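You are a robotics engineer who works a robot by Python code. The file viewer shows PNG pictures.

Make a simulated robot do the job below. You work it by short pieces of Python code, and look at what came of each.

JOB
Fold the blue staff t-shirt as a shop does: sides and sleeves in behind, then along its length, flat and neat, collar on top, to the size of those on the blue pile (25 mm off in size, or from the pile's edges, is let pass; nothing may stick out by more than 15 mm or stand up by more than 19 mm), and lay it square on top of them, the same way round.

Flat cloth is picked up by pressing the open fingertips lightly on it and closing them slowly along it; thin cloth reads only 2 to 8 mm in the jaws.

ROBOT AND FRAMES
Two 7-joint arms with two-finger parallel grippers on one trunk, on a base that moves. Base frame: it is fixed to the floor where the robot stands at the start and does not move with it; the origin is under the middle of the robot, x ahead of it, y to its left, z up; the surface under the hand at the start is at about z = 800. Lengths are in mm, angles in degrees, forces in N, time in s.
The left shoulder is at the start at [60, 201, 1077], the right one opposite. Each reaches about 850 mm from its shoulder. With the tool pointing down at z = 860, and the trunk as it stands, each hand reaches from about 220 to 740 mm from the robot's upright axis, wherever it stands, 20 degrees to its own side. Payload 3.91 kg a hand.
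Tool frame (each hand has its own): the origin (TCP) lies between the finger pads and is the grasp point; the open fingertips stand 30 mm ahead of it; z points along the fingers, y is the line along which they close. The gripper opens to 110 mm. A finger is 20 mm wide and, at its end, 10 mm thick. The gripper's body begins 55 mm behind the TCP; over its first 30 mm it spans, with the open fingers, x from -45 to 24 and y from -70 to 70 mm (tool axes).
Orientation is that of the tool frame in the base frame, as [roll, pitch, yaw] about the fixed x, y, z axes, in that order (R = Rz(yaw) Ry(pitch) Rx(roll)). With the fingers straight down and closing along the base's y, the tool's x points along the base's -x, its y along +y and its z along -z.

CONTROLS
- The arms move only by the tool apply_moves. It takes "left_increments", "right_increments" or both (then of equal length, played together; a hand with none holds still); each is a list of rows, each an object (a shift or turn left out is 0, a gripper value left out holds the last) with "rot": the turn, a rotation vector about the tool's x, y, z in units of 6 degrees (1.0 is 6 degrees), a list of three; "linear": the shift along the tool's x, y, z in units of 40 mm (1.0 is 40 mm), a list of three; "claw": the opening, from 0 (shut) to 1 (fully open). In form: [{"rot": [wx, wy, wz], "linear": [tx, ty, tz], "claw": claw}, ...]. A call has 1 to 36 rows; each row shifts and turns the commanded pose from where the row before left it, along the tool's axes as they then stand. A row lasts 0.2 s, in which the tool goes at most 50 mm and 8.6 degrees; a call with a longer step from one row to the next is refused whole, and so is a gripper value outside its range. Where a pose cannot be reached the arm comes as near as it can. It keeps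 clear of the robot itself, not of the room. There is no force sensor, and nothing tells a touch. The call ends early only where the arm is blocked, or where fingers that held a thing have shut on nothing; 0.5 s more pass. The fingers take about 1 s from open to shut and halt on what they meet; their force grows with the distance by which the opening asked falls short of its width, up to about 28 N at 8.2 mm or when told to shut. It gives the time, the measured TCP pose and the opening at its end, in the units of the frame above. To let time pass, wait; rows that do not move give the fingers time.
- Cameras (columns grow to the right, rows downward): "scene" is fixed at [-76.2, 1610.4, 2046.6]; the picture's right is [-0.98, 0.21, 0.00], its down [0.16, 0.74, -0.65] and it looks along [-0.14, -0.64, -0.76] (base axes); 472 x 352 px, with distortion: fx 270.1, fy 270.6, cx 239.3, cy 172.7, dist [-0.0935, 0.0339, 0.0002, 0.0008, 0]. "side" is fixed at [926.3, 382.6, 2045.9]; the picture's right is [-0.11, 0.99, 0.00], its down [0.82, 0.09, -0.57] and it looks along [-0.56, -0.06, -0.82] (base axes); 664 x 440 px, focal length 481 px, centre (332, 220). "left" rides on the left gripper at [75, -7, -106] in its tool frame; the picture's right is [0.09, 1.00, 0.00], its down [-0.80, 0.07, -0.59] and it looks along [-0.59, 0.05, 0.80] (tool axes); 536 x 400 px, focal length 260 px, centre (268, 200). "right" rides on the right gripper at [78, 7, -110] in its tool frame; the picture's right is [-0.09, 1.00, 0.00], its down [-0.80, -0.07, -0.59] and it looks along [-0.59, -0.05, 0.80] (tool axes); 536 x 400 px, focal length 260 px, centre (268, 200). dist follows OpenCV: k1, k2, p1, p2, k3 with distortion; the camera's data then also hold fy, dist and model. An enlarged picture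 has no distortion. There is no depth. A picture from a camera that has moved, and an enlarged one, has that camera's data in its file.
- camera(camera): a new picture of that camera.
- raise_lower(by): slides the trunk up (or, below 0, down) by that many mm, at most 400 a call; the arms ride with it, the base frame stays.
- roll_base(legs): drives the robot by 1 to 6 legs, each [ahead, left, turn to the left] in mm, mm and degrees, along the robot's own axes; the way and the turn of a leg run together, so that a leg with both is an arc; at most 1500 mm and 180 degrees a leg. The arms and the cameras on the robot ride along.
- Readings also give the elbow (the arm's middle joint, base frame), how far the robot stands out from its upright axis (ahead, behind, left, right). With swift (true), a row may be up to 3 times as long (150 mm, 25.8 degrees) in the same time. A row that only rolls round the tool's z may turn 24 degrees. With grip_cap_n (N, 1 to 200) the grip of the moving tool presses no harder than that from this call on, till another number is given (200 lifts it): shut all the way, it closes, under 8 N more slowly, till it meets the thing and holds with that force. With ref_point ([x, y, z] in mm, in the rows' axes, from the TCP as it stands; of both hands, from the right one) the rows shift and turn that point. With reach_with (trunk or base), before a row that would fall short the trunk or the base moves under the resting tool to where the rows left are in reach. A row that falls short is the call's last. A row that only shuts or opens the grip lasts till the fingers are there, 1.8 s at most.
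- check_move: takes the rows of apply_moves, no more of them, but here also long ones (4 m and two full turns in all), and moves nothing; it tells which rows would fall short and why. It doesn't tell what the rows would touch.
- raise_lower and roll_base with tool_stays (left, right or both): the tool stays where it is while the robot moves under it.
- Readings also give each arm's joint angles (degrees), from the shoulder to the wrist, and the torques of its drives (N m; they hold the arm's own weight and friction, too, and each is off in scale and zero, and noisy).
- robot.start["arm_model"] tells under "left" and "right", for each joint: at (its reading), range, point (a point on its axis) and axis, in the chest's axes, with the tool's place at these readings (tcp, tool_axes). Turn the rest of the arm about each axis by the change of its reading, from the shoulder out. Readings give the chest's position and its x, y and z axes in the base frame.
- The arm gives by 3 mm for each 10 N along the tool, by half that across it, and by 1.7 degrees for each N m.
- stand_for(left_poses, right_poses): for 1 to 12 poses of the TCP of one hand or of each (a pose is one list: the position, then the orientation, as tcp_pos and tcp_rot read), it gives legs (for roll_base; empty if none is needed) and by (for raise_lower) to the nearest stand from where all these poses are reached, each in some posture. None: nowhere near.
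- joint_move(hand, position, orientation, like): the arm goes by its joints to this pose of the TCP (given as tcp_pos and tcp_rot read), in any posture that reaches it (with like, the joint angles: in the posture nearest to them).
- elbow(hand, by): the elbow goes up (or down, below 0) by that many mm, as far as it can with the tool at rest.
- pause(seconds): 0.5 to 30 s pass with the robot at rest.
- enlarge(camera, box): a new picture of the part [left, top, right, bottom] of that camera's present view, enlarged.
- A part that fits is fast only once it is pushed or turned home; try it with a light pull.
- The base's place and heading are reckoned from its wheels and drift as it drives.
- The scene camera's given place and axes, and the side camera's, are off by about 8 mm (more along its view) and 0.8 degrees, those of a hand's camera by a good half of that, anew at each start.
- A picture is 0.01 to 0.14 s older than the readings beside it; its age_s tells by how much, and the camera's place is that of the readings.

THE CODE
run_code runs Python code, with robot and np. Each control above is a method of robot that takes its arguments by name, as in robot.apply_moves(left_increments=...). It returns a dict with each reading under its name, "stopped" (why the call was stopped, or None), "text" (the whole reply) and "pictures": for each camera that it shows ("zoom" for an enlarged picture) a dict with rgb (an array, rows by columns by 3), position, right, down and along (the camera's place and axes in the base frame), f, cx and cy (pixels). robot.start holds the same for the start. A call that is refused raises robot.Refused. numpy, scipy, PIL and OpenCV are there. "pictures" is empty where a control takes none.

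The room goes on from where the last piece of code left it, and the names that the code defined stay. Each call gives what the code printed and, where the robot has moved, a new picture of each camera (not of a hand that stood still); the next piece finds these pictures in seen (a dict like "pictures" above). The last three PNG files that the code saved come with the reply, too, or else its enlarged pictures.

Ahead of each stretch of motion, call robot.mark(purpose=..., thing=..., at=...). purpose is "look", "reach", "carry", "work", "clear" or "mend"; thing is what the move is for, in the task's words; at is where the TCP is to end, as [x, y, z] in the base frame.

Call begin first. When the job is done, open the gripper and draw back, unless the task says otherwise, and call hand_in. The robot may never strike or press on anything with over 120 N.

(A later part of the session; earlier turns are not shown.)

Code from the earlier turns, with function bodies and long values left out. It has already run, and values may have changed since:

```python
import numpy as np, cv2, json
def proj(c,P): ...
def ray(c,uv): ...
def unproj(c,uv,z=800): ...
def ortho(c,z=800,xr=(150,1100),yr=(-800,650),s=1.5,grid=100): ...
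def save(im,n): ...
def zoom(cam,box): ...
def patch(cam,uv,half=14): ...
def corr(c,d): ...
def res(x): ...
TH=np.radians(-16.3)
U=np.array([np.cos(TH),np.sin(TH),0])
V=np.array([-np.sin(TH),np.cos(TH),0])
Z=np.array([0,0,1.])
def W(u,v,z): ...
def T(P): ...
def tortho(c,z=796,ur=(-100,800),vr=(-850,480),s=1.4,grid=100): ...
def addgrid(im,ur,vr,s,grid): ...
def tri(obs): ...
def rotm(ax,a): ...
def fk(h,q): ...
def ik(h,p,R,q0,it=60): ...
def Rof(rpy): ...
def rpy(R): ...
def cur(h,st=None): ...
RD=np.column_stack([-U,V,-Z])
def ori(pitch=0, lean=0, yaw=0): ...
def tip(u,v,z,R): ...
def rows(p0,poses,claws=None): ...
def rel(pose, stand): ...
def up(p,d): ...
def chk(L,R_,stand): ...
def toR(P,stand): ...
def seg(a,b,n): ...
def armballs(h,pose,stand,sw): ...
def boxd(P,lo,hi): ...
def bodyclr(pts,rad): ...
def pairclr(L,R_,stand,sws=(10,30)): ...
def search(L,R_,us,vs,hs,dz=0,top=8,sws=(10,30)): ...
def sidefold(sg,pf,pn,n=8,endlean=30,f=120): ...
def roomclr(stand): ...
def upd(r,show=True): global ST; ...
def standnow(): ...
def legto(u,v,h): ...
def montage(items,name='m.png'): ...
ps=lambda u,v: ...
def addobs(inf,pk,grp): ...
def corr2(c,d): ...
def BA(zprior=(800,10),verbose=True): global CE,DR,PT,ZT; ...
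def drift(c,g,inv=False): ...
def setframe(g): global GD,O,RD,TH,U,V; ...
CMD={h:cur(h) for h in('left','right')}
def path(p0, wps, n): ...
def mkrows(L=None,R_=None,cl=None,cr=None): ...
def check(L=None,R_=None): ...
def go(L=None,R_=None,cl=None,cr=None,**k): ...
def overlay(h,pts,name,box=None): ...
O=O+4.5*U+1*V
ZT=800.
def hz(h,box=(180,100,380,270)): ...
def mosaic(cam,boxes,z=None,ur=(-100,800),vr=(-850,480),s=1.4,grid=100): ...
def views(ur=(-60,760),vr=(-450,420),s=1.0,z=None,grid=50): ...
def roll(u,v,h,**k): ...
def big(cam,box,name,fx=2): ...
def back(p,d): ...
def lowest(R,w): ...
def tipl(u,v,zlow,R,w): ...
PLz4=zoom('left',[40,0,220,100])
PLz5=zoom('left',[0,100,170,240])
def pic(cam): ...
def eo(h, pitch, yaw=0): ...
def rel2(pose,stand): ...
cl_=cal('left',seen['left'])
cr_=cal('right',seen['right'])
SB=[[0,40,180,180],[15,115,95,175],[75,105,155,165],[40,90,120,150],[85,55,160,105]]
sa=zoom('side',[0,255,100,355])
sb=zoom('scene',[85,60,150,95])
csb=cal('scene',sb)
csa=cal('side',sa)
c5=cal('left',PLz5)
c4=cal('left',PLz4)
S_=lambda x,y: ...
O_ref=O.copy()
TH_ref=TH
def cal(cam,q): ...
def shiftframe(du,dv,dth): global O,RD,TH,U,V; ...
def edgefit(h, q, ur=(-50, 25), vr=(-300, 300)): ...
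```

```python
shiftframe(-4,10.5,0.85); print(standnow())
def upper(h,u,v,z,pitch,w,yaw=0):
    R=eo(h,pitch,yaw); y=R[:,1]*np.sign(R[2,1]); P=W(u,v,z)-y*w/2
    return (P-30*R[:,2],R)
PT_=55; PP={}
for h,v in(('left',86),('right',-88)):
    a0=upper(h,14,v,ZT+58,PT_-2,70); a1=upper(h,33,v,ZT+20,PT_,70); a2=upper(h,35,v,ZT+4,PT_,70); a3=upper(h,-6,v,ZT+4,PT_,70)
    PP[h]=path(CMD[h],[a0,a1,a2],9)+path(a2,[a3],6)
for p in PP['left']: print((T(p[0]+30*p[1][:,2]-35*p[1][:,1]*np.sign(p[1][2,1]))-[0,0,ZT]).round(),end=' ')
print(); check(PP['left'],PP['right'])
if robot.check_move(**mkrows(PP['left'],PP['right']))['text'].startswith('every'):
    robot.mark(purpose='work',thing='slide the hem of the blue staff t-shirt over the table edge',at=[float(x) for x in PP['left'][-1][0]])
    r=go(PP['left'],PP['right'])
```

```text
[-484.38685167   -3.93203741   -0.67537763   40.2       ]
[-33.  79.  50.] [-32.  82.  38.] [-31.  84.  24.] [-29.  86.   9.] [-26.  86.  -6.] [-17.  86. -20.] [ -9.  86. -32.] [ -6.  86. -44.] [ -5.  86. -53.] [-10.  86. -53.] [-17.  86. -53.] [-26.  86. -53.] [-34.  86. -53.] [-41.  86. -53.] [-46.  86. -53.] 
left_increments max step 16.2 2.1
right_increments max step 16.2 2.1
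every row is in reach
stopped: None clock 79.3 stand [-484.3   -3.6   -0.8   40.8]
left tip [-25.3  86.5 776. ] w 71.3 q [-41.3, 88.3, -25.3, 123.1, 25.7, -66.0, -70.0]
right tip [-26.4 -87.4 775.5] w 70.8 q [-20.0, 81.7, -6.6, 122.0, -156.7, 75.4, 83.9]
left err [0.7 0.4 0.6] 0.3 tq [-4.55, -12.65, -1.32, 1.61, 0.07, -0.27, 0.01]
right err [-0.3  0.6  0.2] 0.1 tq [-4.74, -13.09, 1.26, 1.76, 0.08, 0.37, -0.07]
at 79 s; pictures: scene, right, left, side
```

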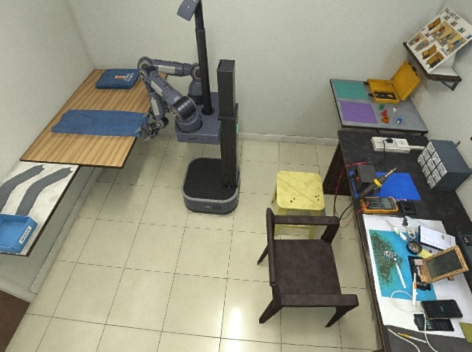

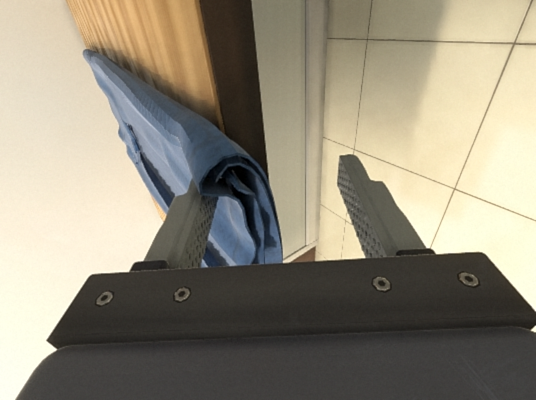

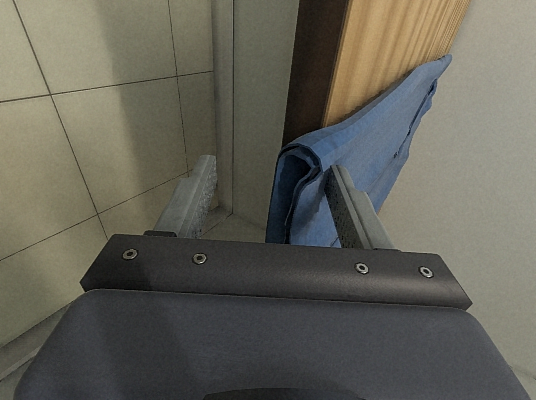

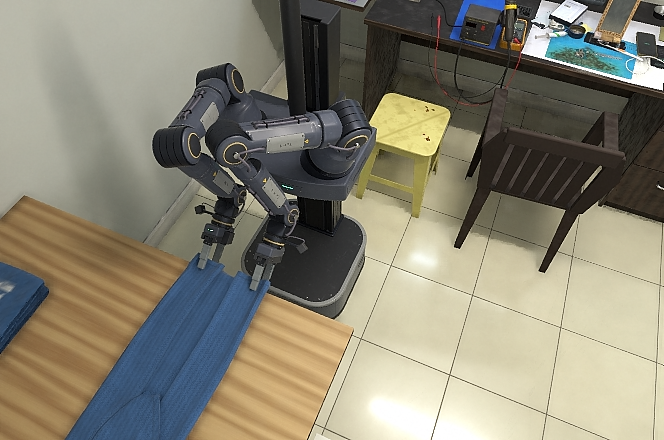

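```python
qa=zoom('left',[180,100,400,265]); qb=zoom('right',[160,100,380,265]); 
def draw(q,h,pts):
    im=q['rgb'].copy(); c=cal(h,q)
    for P in pts:
        u=proj(c,P); cv2.drawMarker(im,(int(round(u[0]-.5)),int(round(u[1]-.5))),(255,0,0),cv2.MARKER_CROSS,7,1)
    return im
ia=draw(qa,'left',[W(u,86,ZT+z_) for u in(-12,-28,-44) for z_ in(0,-15)]); ib=draw(qb,'right',[W(u,-88,ZT+z_) for u in(-12,-28,-44) for z_ in(0,-15)])
save(np.hstack([ia,ib]),'m.png'); big('side',[170,220,300,310],'z1.png',1.4); big('scene',[110,100,170,145],'z2.png',1.8)
```

```text
at 80 s; pictures: m.png, z1.png, z2.png
```

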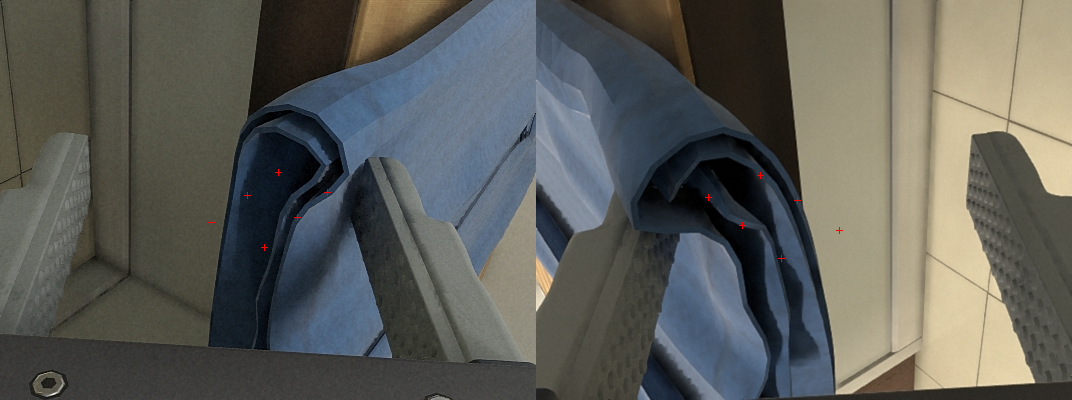

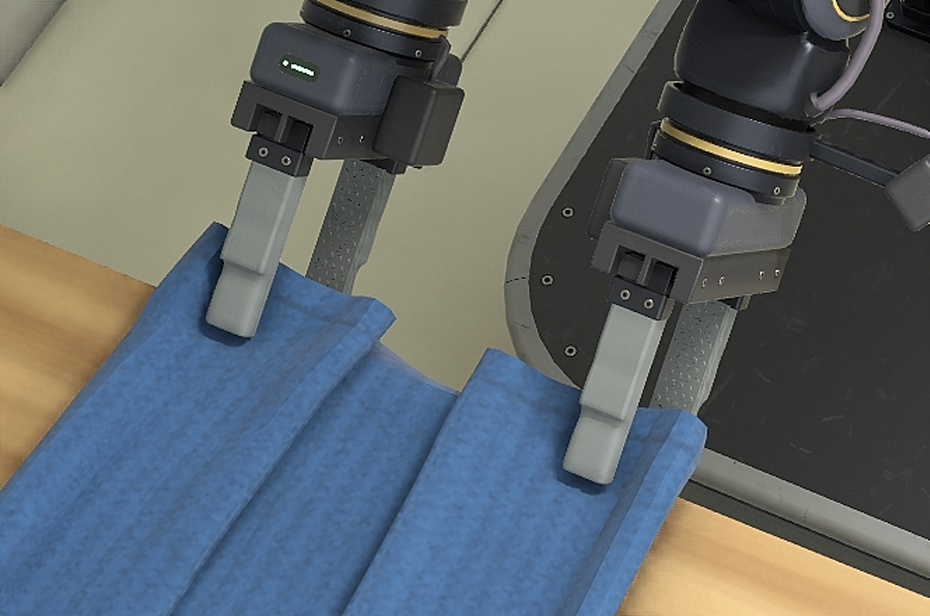

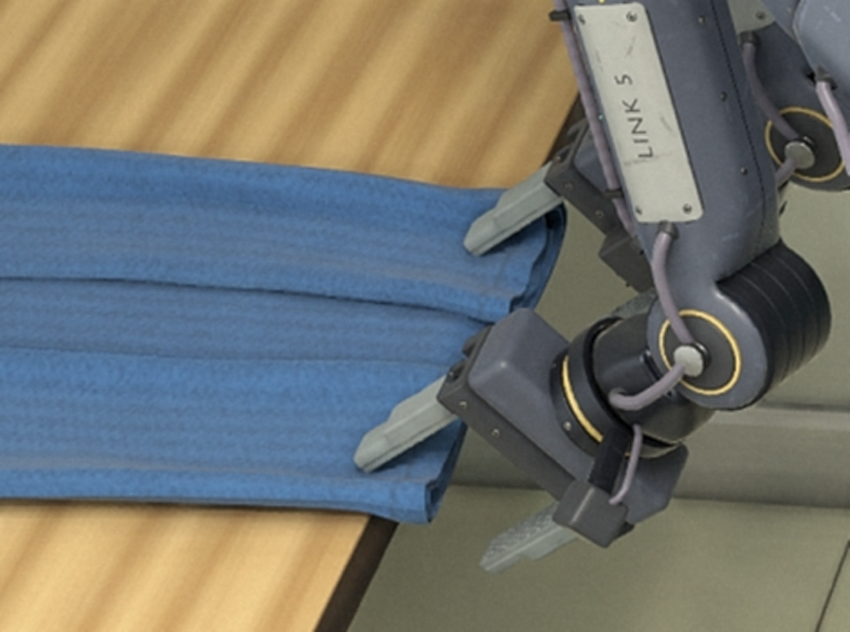

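```python
PP={}
for h,v in(('left',86),('right',-88)):
    R=eo(h,PT_); PP[h]=[tip(u,v,ZT+z_,R) for u,z_ in((-22,-17),(-17,-10),(-14,-5.5),(-14,-5.5),(-16,-1.5),(-17.5,1.5),(-19,3),(-19,3))]
cl=[0.55,0.42,0.32,0.32,0.22,0.12,0,0]
robot.mark(purpose='reach',thing='hem of the blue staff t-shirt',at=[float(x) for x in PP['left'][-1][0]])
r=go(PP['left'],PP['right'],cl,cl)
qa=zoom('left',[180,100,400,265]); qb=zoom('right',[160,100,380,265]); save(np.hstack([qa['rgb'],qb['rgb']]),'m.png'); big('side',[170,220,300,310],'z1.png',1.4)
save(mosaic('scene',SB,z=ZT+3,ur=(-60,760),vr=(-250,250),s=0.9,grid=50),'t1.png')
```

```text
stopped: None clock 81.8 stand [-484.3   -3.6   -0.8   40.3]
left tip [-19.   86.9 803.6] w 7.2 q [-42.8, 82.6, -26.9, 125.9, 24.1, -62.9, -70.7]
right tip [-18.9 -87.5 803.5] w 4.9 q [-21.7, 76.1, -6.7, 124.6, -155.5, 72.6, 83.0]
left err [0.  1.  0.6] 0.1 tq [-4.45, -13.56, -1.52, 1.02, 0.08, -0.3, -0.05]
right err [0.  0.5 0.4] 0.3 tq [-4.19, -13.2, 0.82, 0.97, 0.06, 0.53, -0.07]
at 82 s; pictures: scene, right, left, side, m.png, z1.png, t1.png
```

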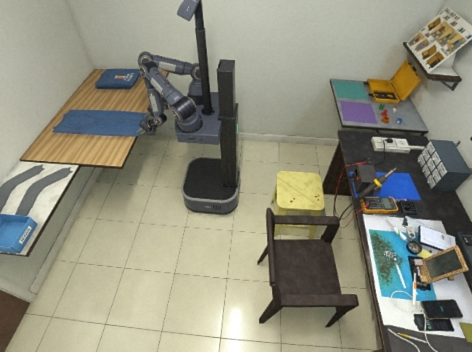

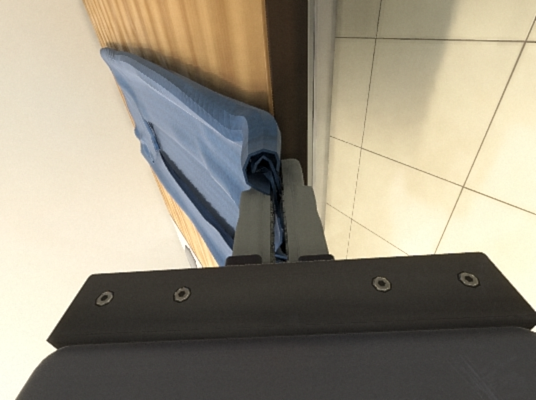

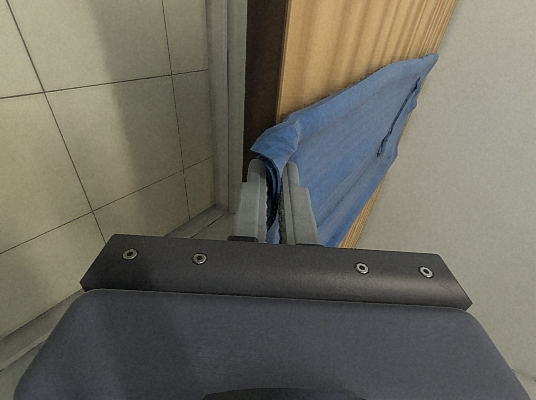

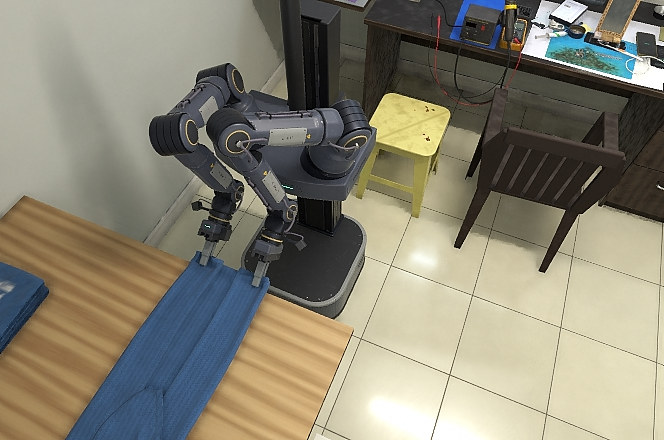

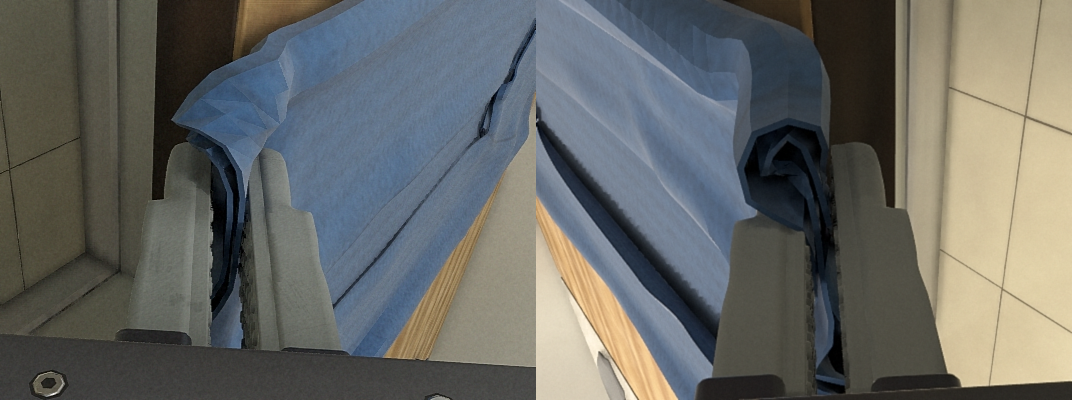

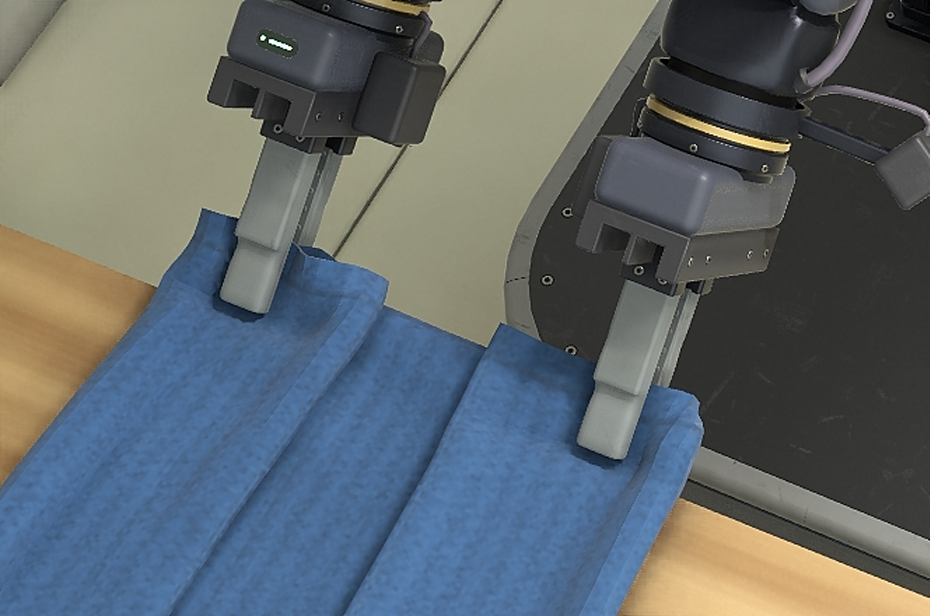

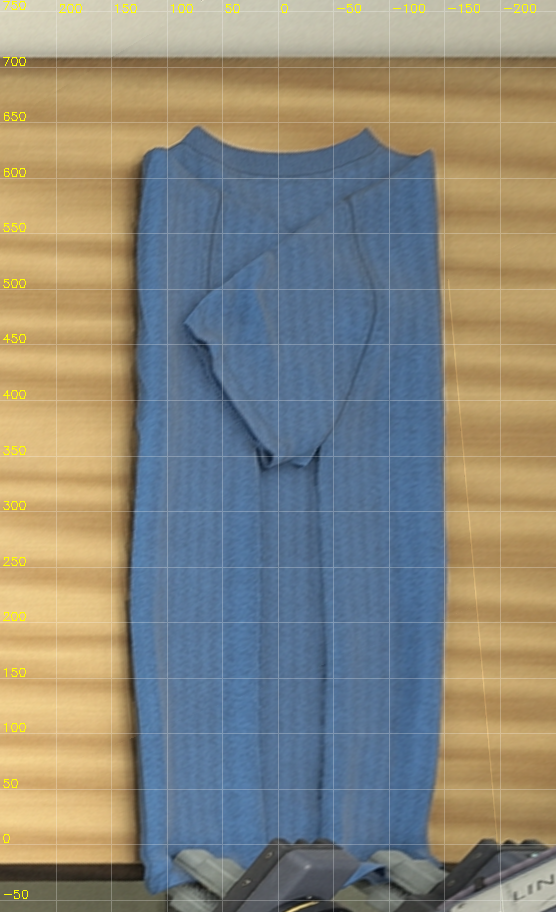

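```python
PP={};PE={}
st2=np.array([-70,0,0,40.])
for h,v in(('left',86),('right',-88)):
    PP[h]=path(CMD[h],[tip(-24,v,ZT+70,eo(h,48)),tip(-24,v,ZT+150,eo(h,34)),tip(-15,v,ZT+205,eo(h,22))],10)
    PE[h]=[rel2(p,st2) for p in(tip(440,v,ZT+170,eo(h,0)),tip(490,v,ZT+90,eo(h,-20)),tip(505,v,ZT+28,eo(h,-32)))]
print(robot.check_move(**mkrows(PP['left']+PE['left'],PP['right']+PE['right']))['text'].split('\nat ')[0])
if robot.check_move(**mkrows(PP['left'],PP['right']))['text'].startswith('every'):
    robot.mark(purpose='work',thing='fold the blue staff t-shirt along its length, hem to collar',at=[float(x) for x in tip(505,86,ZT+28,eo('left',-30))[0]])
    r=go(PP['left'],PP['right'])
    save(mosaic('scene',SB,z=ZT+3,ur=(-60,760),vr=(-250,250),s=0.9,grid=50),'t1.png'); big('scene',[45,75,175,160],'z2.png',2)
```

```text
left hand would fall short: row 13 (row 13: joint 4 at its end (1 is at the shoulder); short by 7.0 mm and 1.0 degrees; no clear posture reaches the last pose from here; it does with the base 100.0 mm ahead and 0.0 to the left; it does with the tool turned by [11.0, -25.0, -11.0] degrees about the base axes; with reach_with the robot looks for a place from which the rows are in reach)
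right hand would fall short: row 13 (row 13: joint 4 at its end (1 is at the shoulder); short by 6.0 mm and 1.0 degrees; no clear posture reaches the last pose from here; it does with the base 100.0 mm ahead and 0.0 to the left; it does with the tool turned by [-8.0, -29.0, 0.0] degrees about the base axes; with reach_with the robot looks for a place from which the rows are in reach)
stopped: None clock 84.9 stand [-484.3   -3.6   -0.8   40.5]
left tip [ -15.4   86.2 1004.2] w 7.0 q [-67.8, 40.9, -59.3, 114.4, 19.7, 26.9, -89.2]
right tip [ -14.7  -87.  1004.9] w 4.9 q [-28.8, 27.8, -4.4, 112.8, -45.9, 35.2, -31.8]
left err [-0.4  0.4 -0.8] 0.4 tq [-4.15, -8.02, -2.0, -4.9, 0.02, -0.5, 0.02]
right err [ 0.2  1.  -0.1] 0.3 tq [-3.83, -9.63, 1.66, -5.21, -0.26, -0.2, 0.0]
at 85 s; pictures: scene, right, left, side, t1.png, z2.png
```

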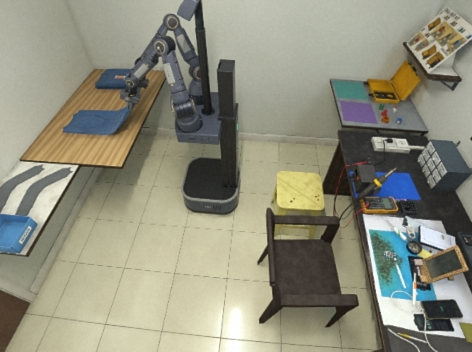

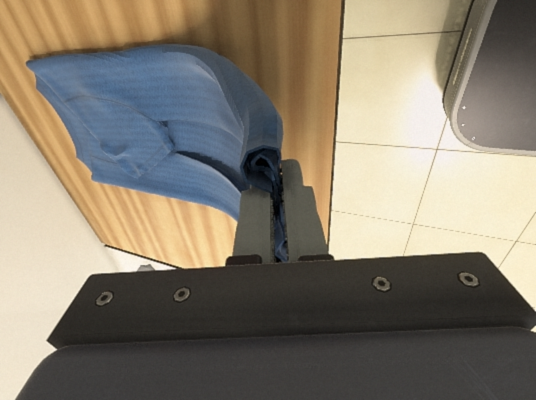

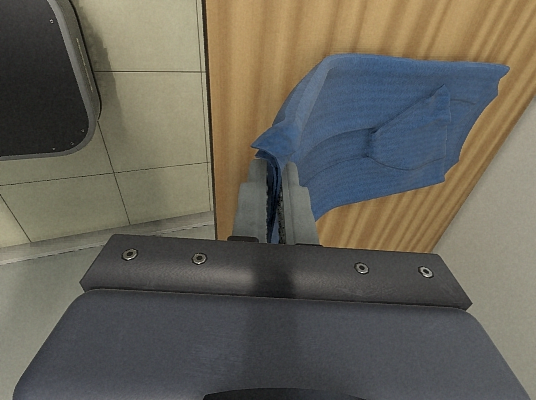

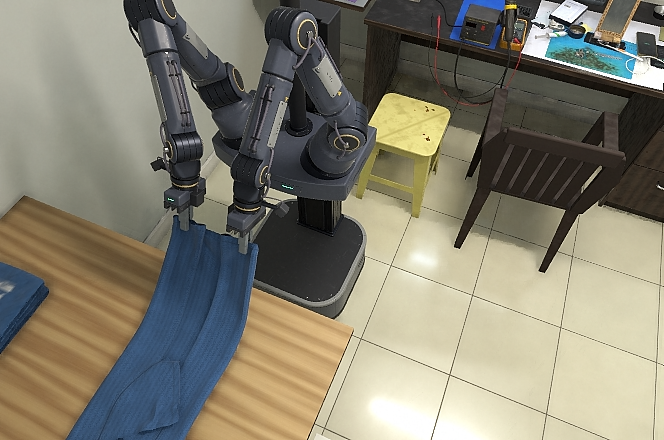

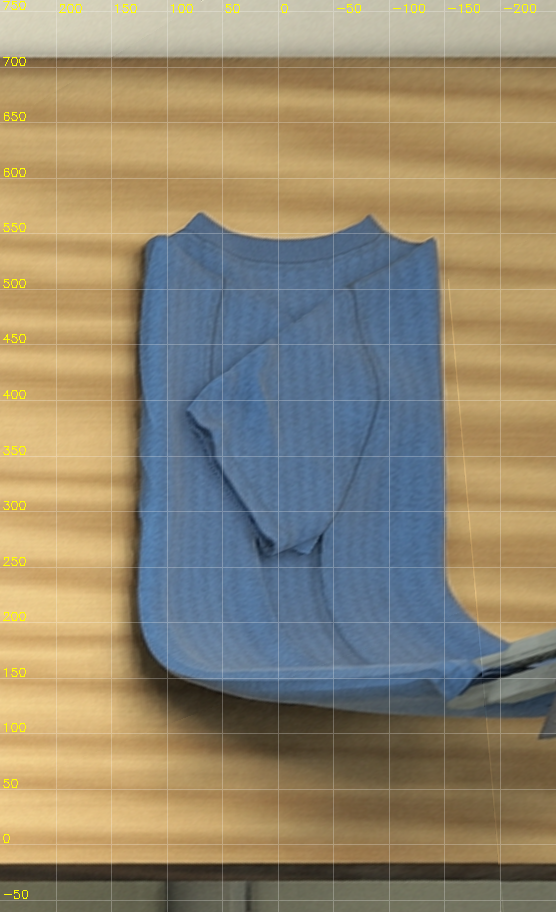

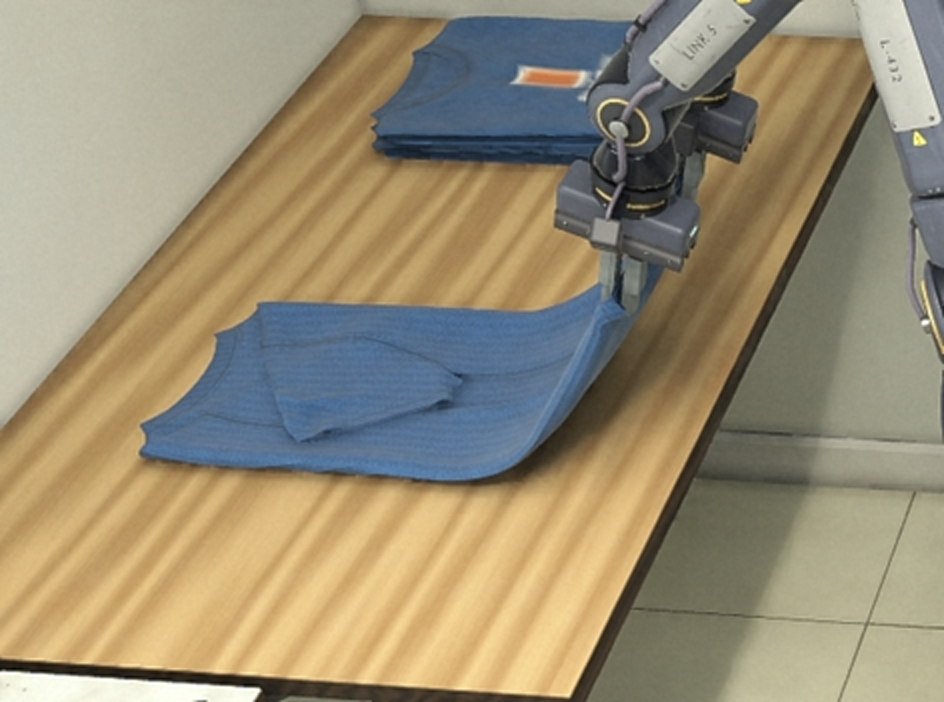

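```python
r=roll(-52,-3,-0.3)
save(mosaic('scene',SB,z=ZT+3,ur=(-60,760),vr=(-250,250),s=0.9,grid=50),'t1.png'); big('scene',[45,75,175,160],'z2.png',2)
a=tortho(cal('left',pic('left')),z=ZT+4,ur=(100,750),vr=(-200,420),s=1.2,grid=50); b=tortho(cal('right',pic('right')),z=ZT+4,ur=(100,750),vr=(-420,200),s=1.2,grid=50)
save(np.hstack([a,b]),'z1.png')
```

```text
stopped: None clock 88.1 stand [-47.4  -1.3   0.1  40.5]
left tip [ 418.6   95.2 1004.1] w 7.0 q [-67.8, 40.9, -59.3, 114.4, 19.7, 26.9, -89.2]
right tip [ 421.3  -78.5 1004.4] w 4.9 q [-28.7, 27.8, -4.4, 112.8, -45.9, 35.2, -31.9]
at 88 s; pictures: scene, right, left, side, t1.png, z2.png, z1.png
```

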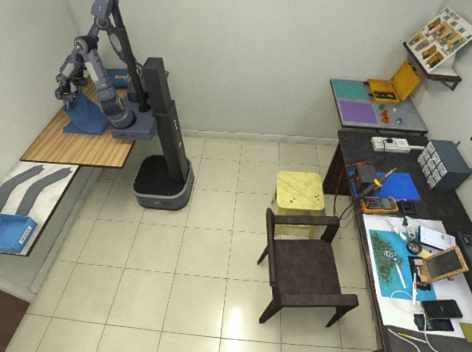

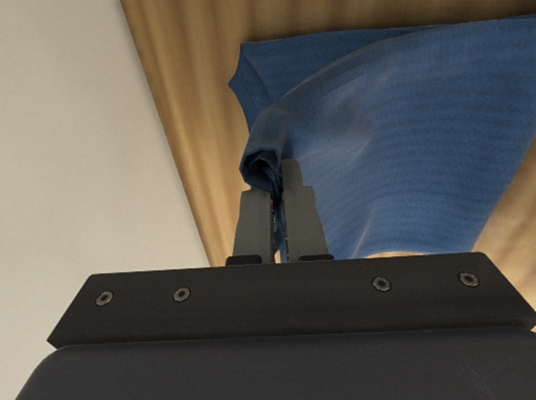

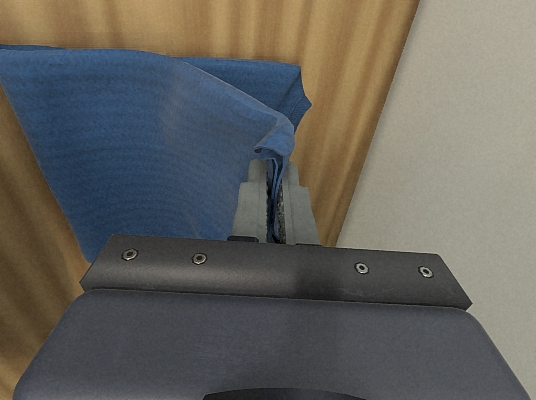

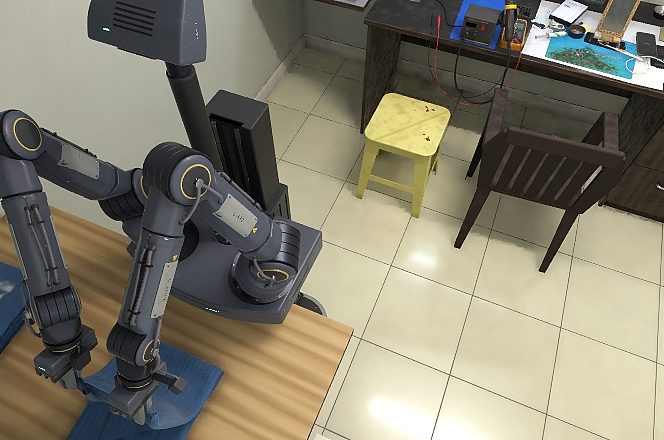

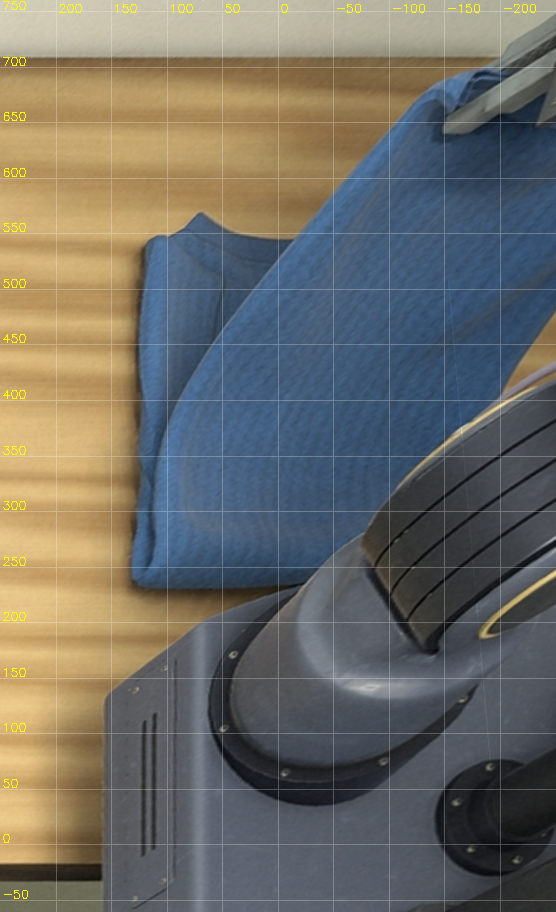

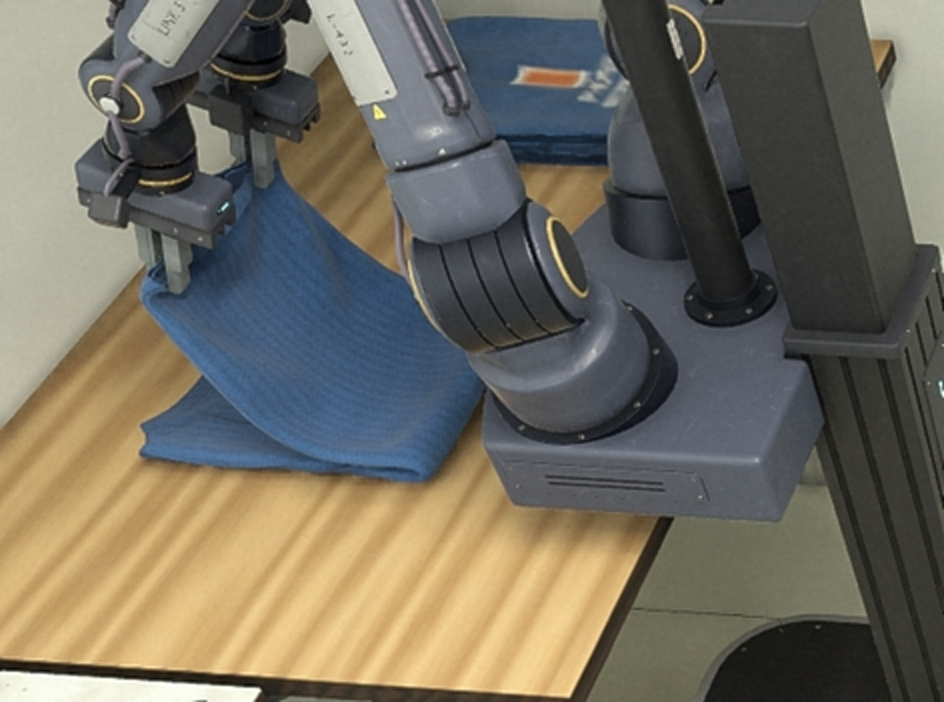

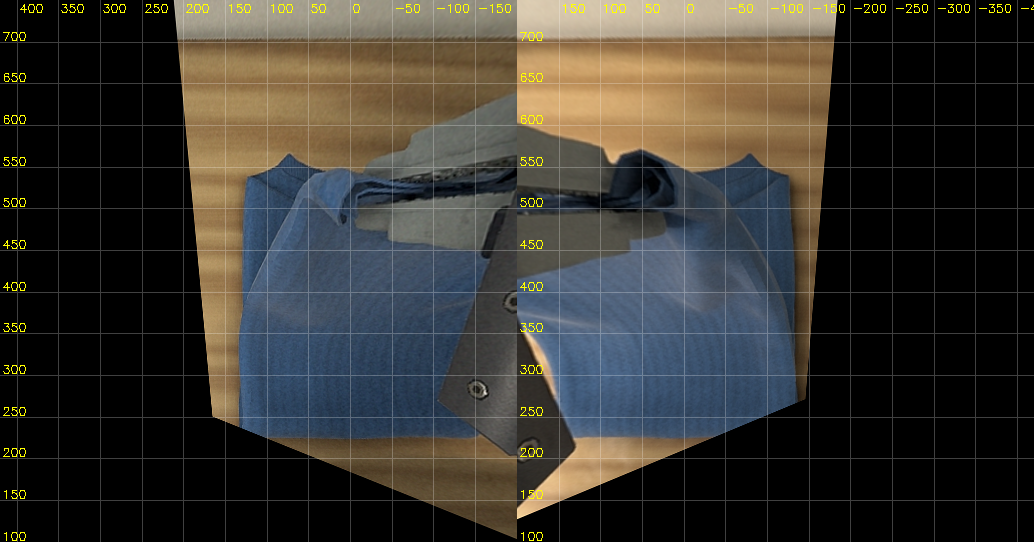

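```python
PP={};PE={}
for h,v in(('left',85.5),('right',-88.5)):
    PP[h]=path(CMD[h],[tip(330,v+4,ZT+245,eo(h,10)),tip(250,v,ZT+280,eo(h,5)),tip(195,v,ZT+292,eo(h,3))],10)
    PE[h]=path(PP[h][-1],[tip(262,v,ZT+243,eo(h,-3)),tip(340,v,ZT+178,eo(h,-10)),tip(420,v,ZT+110,eo(h,-19)),tip(478,v,ZT+57,eo(h,-26)),tip(506,v,ZT+32,eo(h,-30))],16)
check(PP['left']+PE['left'],PP['right']+PE['right'])
if robot.check_move(**mkrows(PP['left'],PP['right']))['text'].startswith('every'):
    robot.mark(purpose='mend',thing='length fold of the blue staff t-shirt, rolled too far',at=[float(x) for x in PP['left'][-1][0]])
    r=go(PP['left'],PP['right'])
    save(mosaic('scene',SB,z=ZT+3,ur=(60,760),vr=(-250,250),s=0.9,grid=50),'t1.png'); big('scene',[45,75,175,160],'z2.png',2)
```

```text
left_increments max step 32.2 3.5
right_increments max step 32.2 3.5
every row is in reach
stopped: None clock 90.7 stand [-47.5  -1.3   0.1  41.4]
left tip [ 193.6   85.3 1092.2] w 6.7 q [-130.2, 26.7, -100.8, 126.5, 7.7, 65.3, -67.6]
right tip [ 194.1  -88.4 1092.4] w 4.9 q [-34.9, -1.1, 11.2, 126.4, -17.3, 68.3, -36.2]
left err [-1.7 -0.1  0.1] 0.4 tq [-0.98, -2.23, -1.34, -6.02, -0.14, 0.04, 0.01]
right err [-1.1  0.2  0.4] 0.4 tq [-0.76, -1.98, 1.0, -6.39, 0.05, 0.14, -0.06]
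at 92 s; pictures: scene, right, left, side, t1.png, z2.png
```

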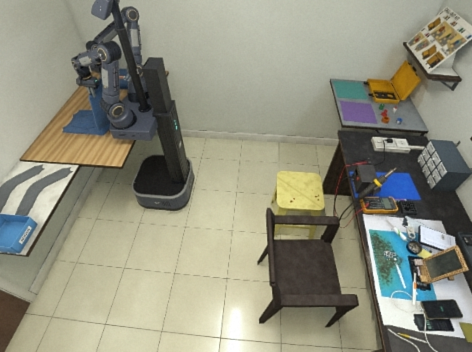

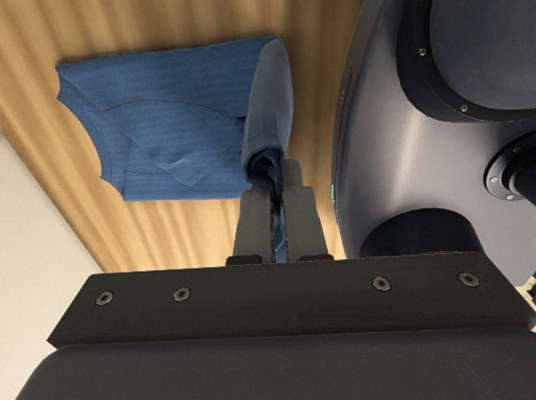

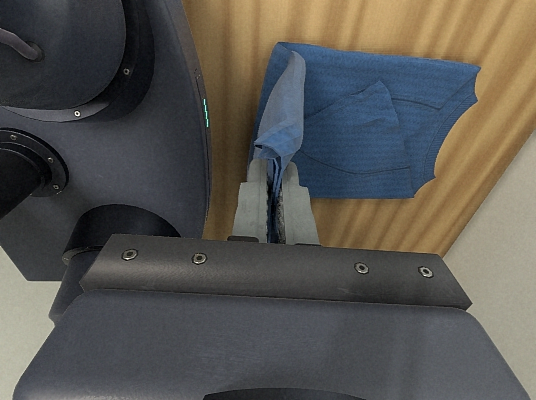

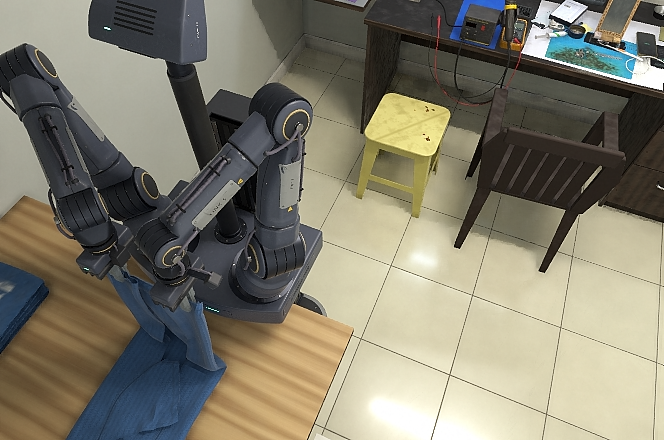

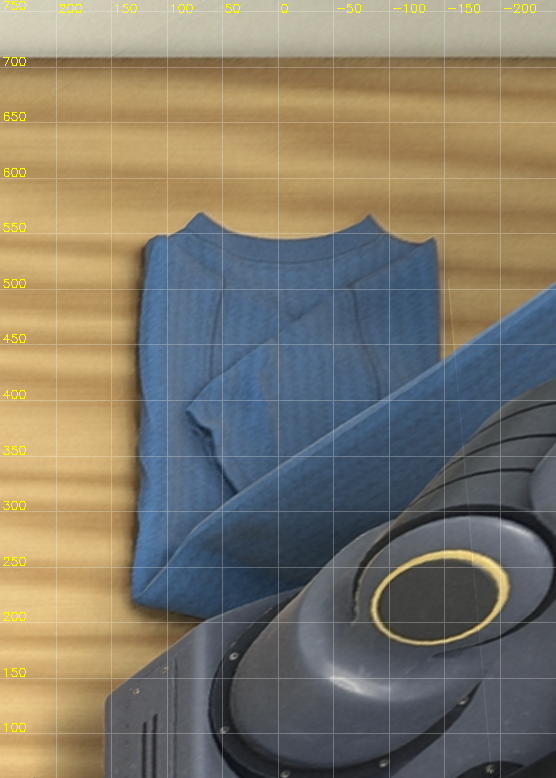

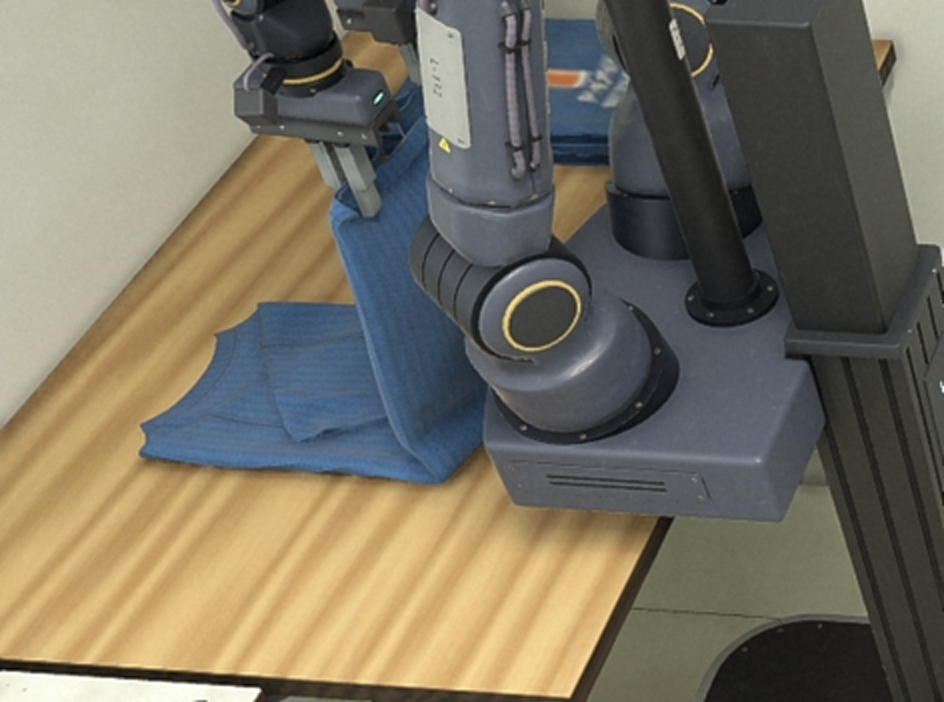

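```python
a=tortho(cal('left',zoom('left',[220,10,500,220])),z=ZT+8,ur=(120,620),vr=(-200,200),s=0.8,grid=50); b=tortho(cal('right',zoom('right',[40,10,330,226])),z=ZT+8,ur=(120,620),vr=(-200,200),s=0.8,grid=50)
save(np.hstack([a,b]),'z1.png'); big('side',[90,300,260,412],'z2.png',1.4)
```

```text
at 92 s; pictures: z1.png, z2.png
```

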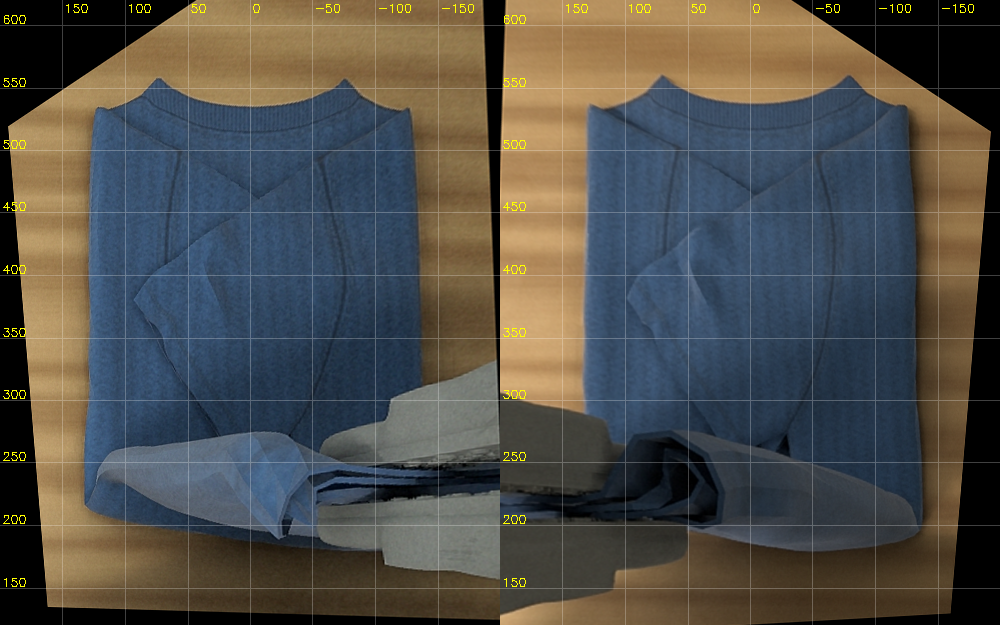

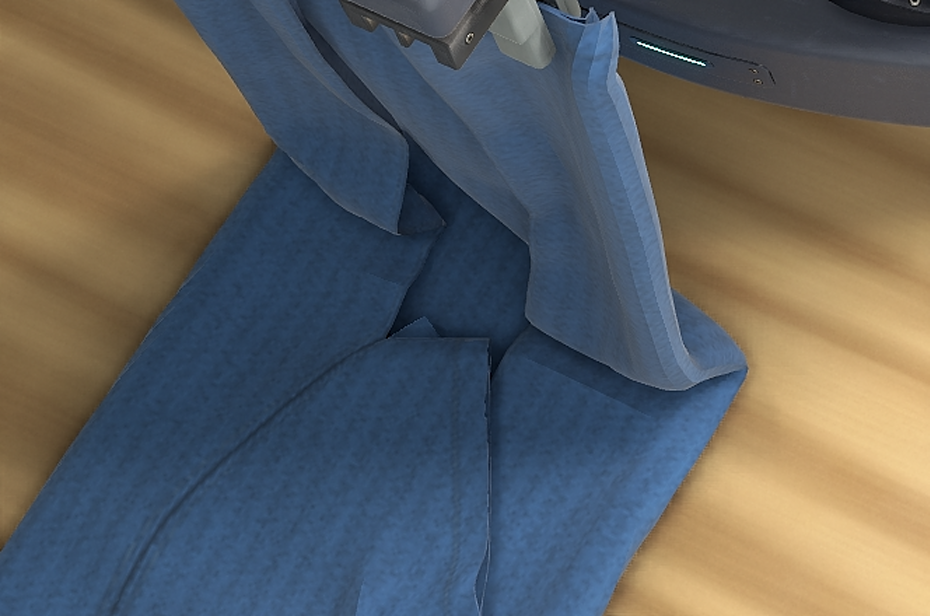

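```python
PE={}
for h,v in(('left',85.5),('right',-88.5)):
    PE[h]=path(CMD[h],[tip(262,v,ZT+245,eo(h,-3)),tip(340,v,ZT+182,eo(h,-10)),tip(420,v,ZT+113,eo(h,-19)),tip(476,v,ZT+60,eo(h,-26)),tip(502,v,ZT+32,eo(h,-31))],16)
check(PE['left'],PE['right'])
if robot.check_move(**mkrows(PE['left'],PE['right']))['text'].startswith('every'):
    robot.mark(purpose='work',thing='fold the blue staff t-shirt along its length, hem to collar',at=[float(x) for x in PE['left'][-1][0]])
    r=go(PE['left'],PE['right'])
    save(mosaic('scene',SB,z=ZT+6,ur=(60,760),vr=(-250,250),s=0.9,grid=50),'t1.png'); big('scene',[45,95,135,155],'z2.png',2)
    save(mosaic('side',[[0,250,280,440],[60,310,240,440]],z=ZT+12,ur=(120,560),vr=(-220,220),s=0.7,grid=50),'t2.png')
```

```text
left_increments max step 32.1 2.6
right_increments max step 32.1 2.6
every row is in reach
stopped: None clock 95.7 stand [-47.5  -1.3   0.1  39.8]
left tip [502.5  84.6 831.9] w 6.7 q [-17.3, 90.3, -42.4, 29.4, 27.1, 99.5, -86.0]
right tip [502.4 -89.  832.5] w 4.9 q [-6.9, 85.6, 1.6, 30.9, -14.8, 97.4, -74.3]
left err [ 0.5 -0.9 -0.1] 0.1 tq [-7.5, -20.94, -1.48, -5.21, 0.08, 0.53, -0.02]
right err [ 0.4 -0.4  0.5] 0.2 tq [-7.25, -19.93, 1.18, -5.41, 0.12, 0.6, 0.0]
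at 96 s; pictures: scene, right, left, side, t1.png, z2.png, t2.png
```

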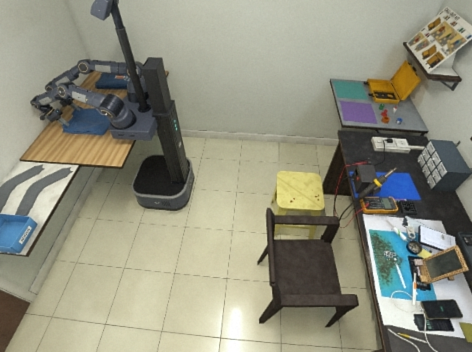

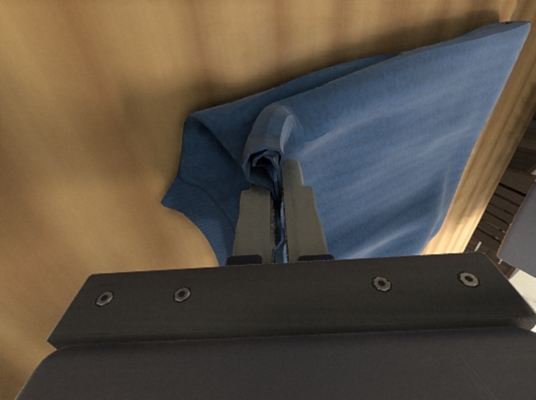

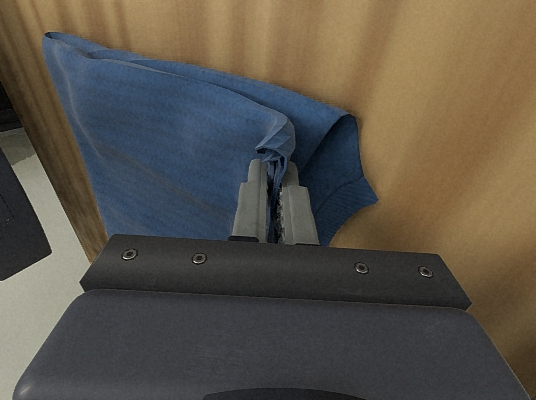

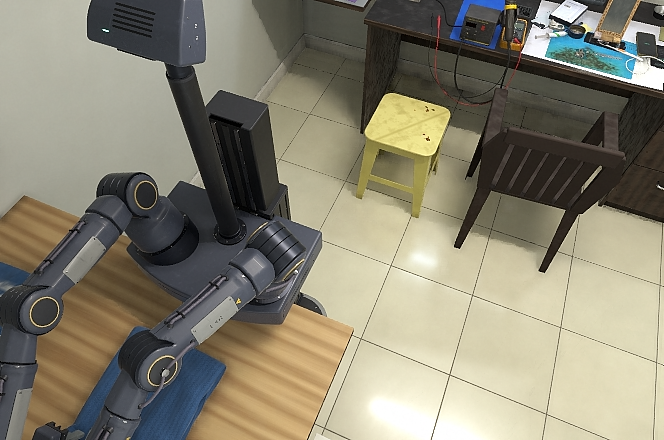

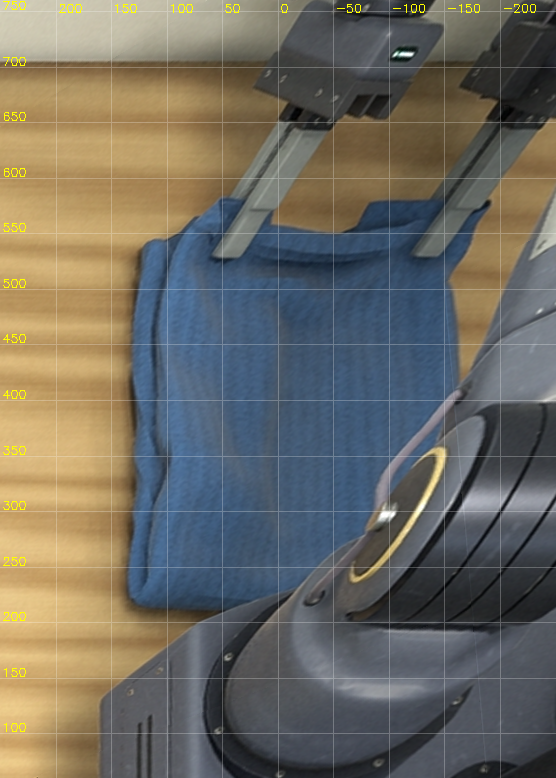

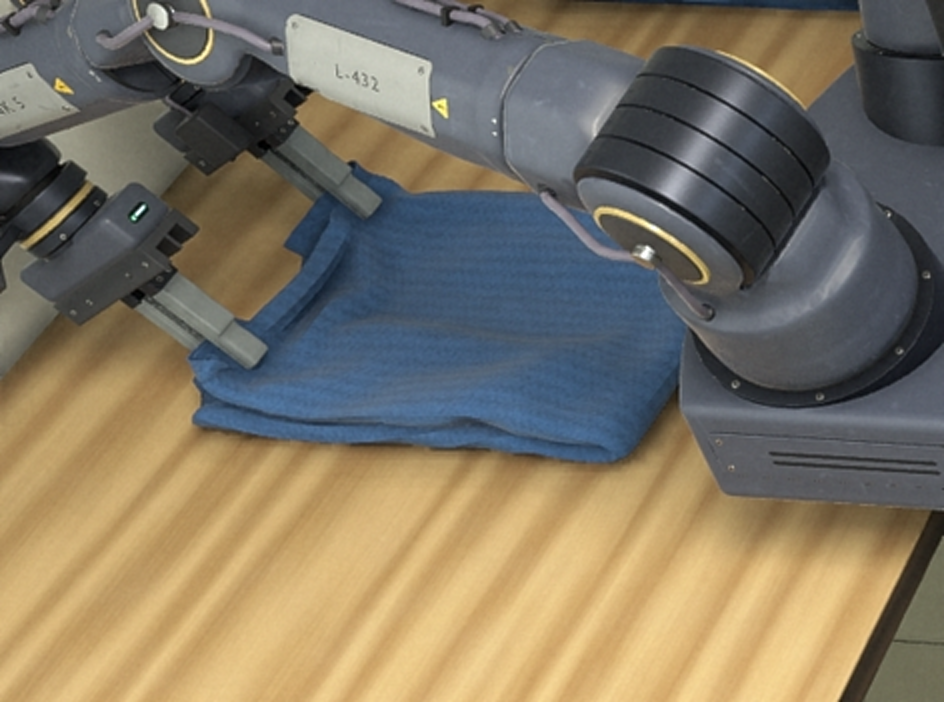

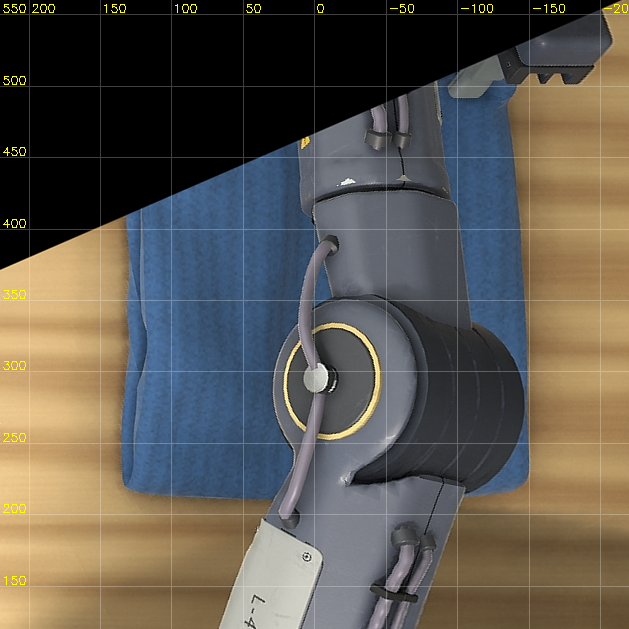

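```python
PE={}
for h,v in(('left',89),('right',-85)):
    PE[h]=[tip(503,v-2,ZT+27,eo(h,-31)),tip(503,v,ZT+22,eo(h,-31)),tip(503,v,ZT+22.5,eo(h,-31)),tip(504,v,ZT+24.5,eo(h,-31)),tip(506,v,ZT+27,eo(h,-30))]
    PE[h]+=path(PE[h][-1],[tip(520,v,ZT+50,eo(h,-23)),tip(524,v,ZT+80,eo(h,-12)),tip(500,v,ZT+120,eo(h,0))],8)
cl=[0,0,0.25,0.3,0.35]+[0.4]*3+[0.6,0.8,1,1,1]
check(PE['left'],PE['right'])
if robot.check_move(**mkrows(PE['left'],PE['right']))['text'].startswith('every'):
    robot.mark(purpose='clear',thing='hem of the blue staff t-shirt',at=[float(x) for x in PE['left'][-1][0]])
    r=go(PE['left'],PE['right'],cl,cl)
    big('scene',[45,95,135,155],'z2.png',2)
    a=tortho(cal('left',pic('left')),z=ZT+18,ur=(150,620),vr=(-200,200),s=0.8,grid=50); b=tortho(cal('right',pic('right')),z=ZT+18,ur=(150,620),vr=(-200,200),s=0.8,grid=50)
    save(np.hstack([a,b]),'z1.png')
```

```text
left_increments max step 16.6 4.5
right_increments max step 16.6 4.5
every row is in reach
stopped: None clock 99.2 stand [-47.5  -1.3   0.1  41.1]
left tip [499.4  88.7 919.4] w 109.9 q [-41.0, 63.6, -48.9, 78.5, 27.7, 56.9, -94.9]
right tip [499.5 -85.  920.1] w 109.9 q [-15.0, 52.8, -1.6, 78.7, -22.1, 55.3, -62.2]
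left err [-0.5 -0.3 -0.6] 0.2 tq [-5.92, -15.94, -2.98, -4.93, -0.08, 0.11, 0.03]
right err [-0.5 -0.1  0.1] 0.2 tq [-5.48, -16.5, 2.24, -5.38, 0.09, 0.11, -0.07]
at 99 s; pictures: scene, right, left, side, z2.png, z1.png
```

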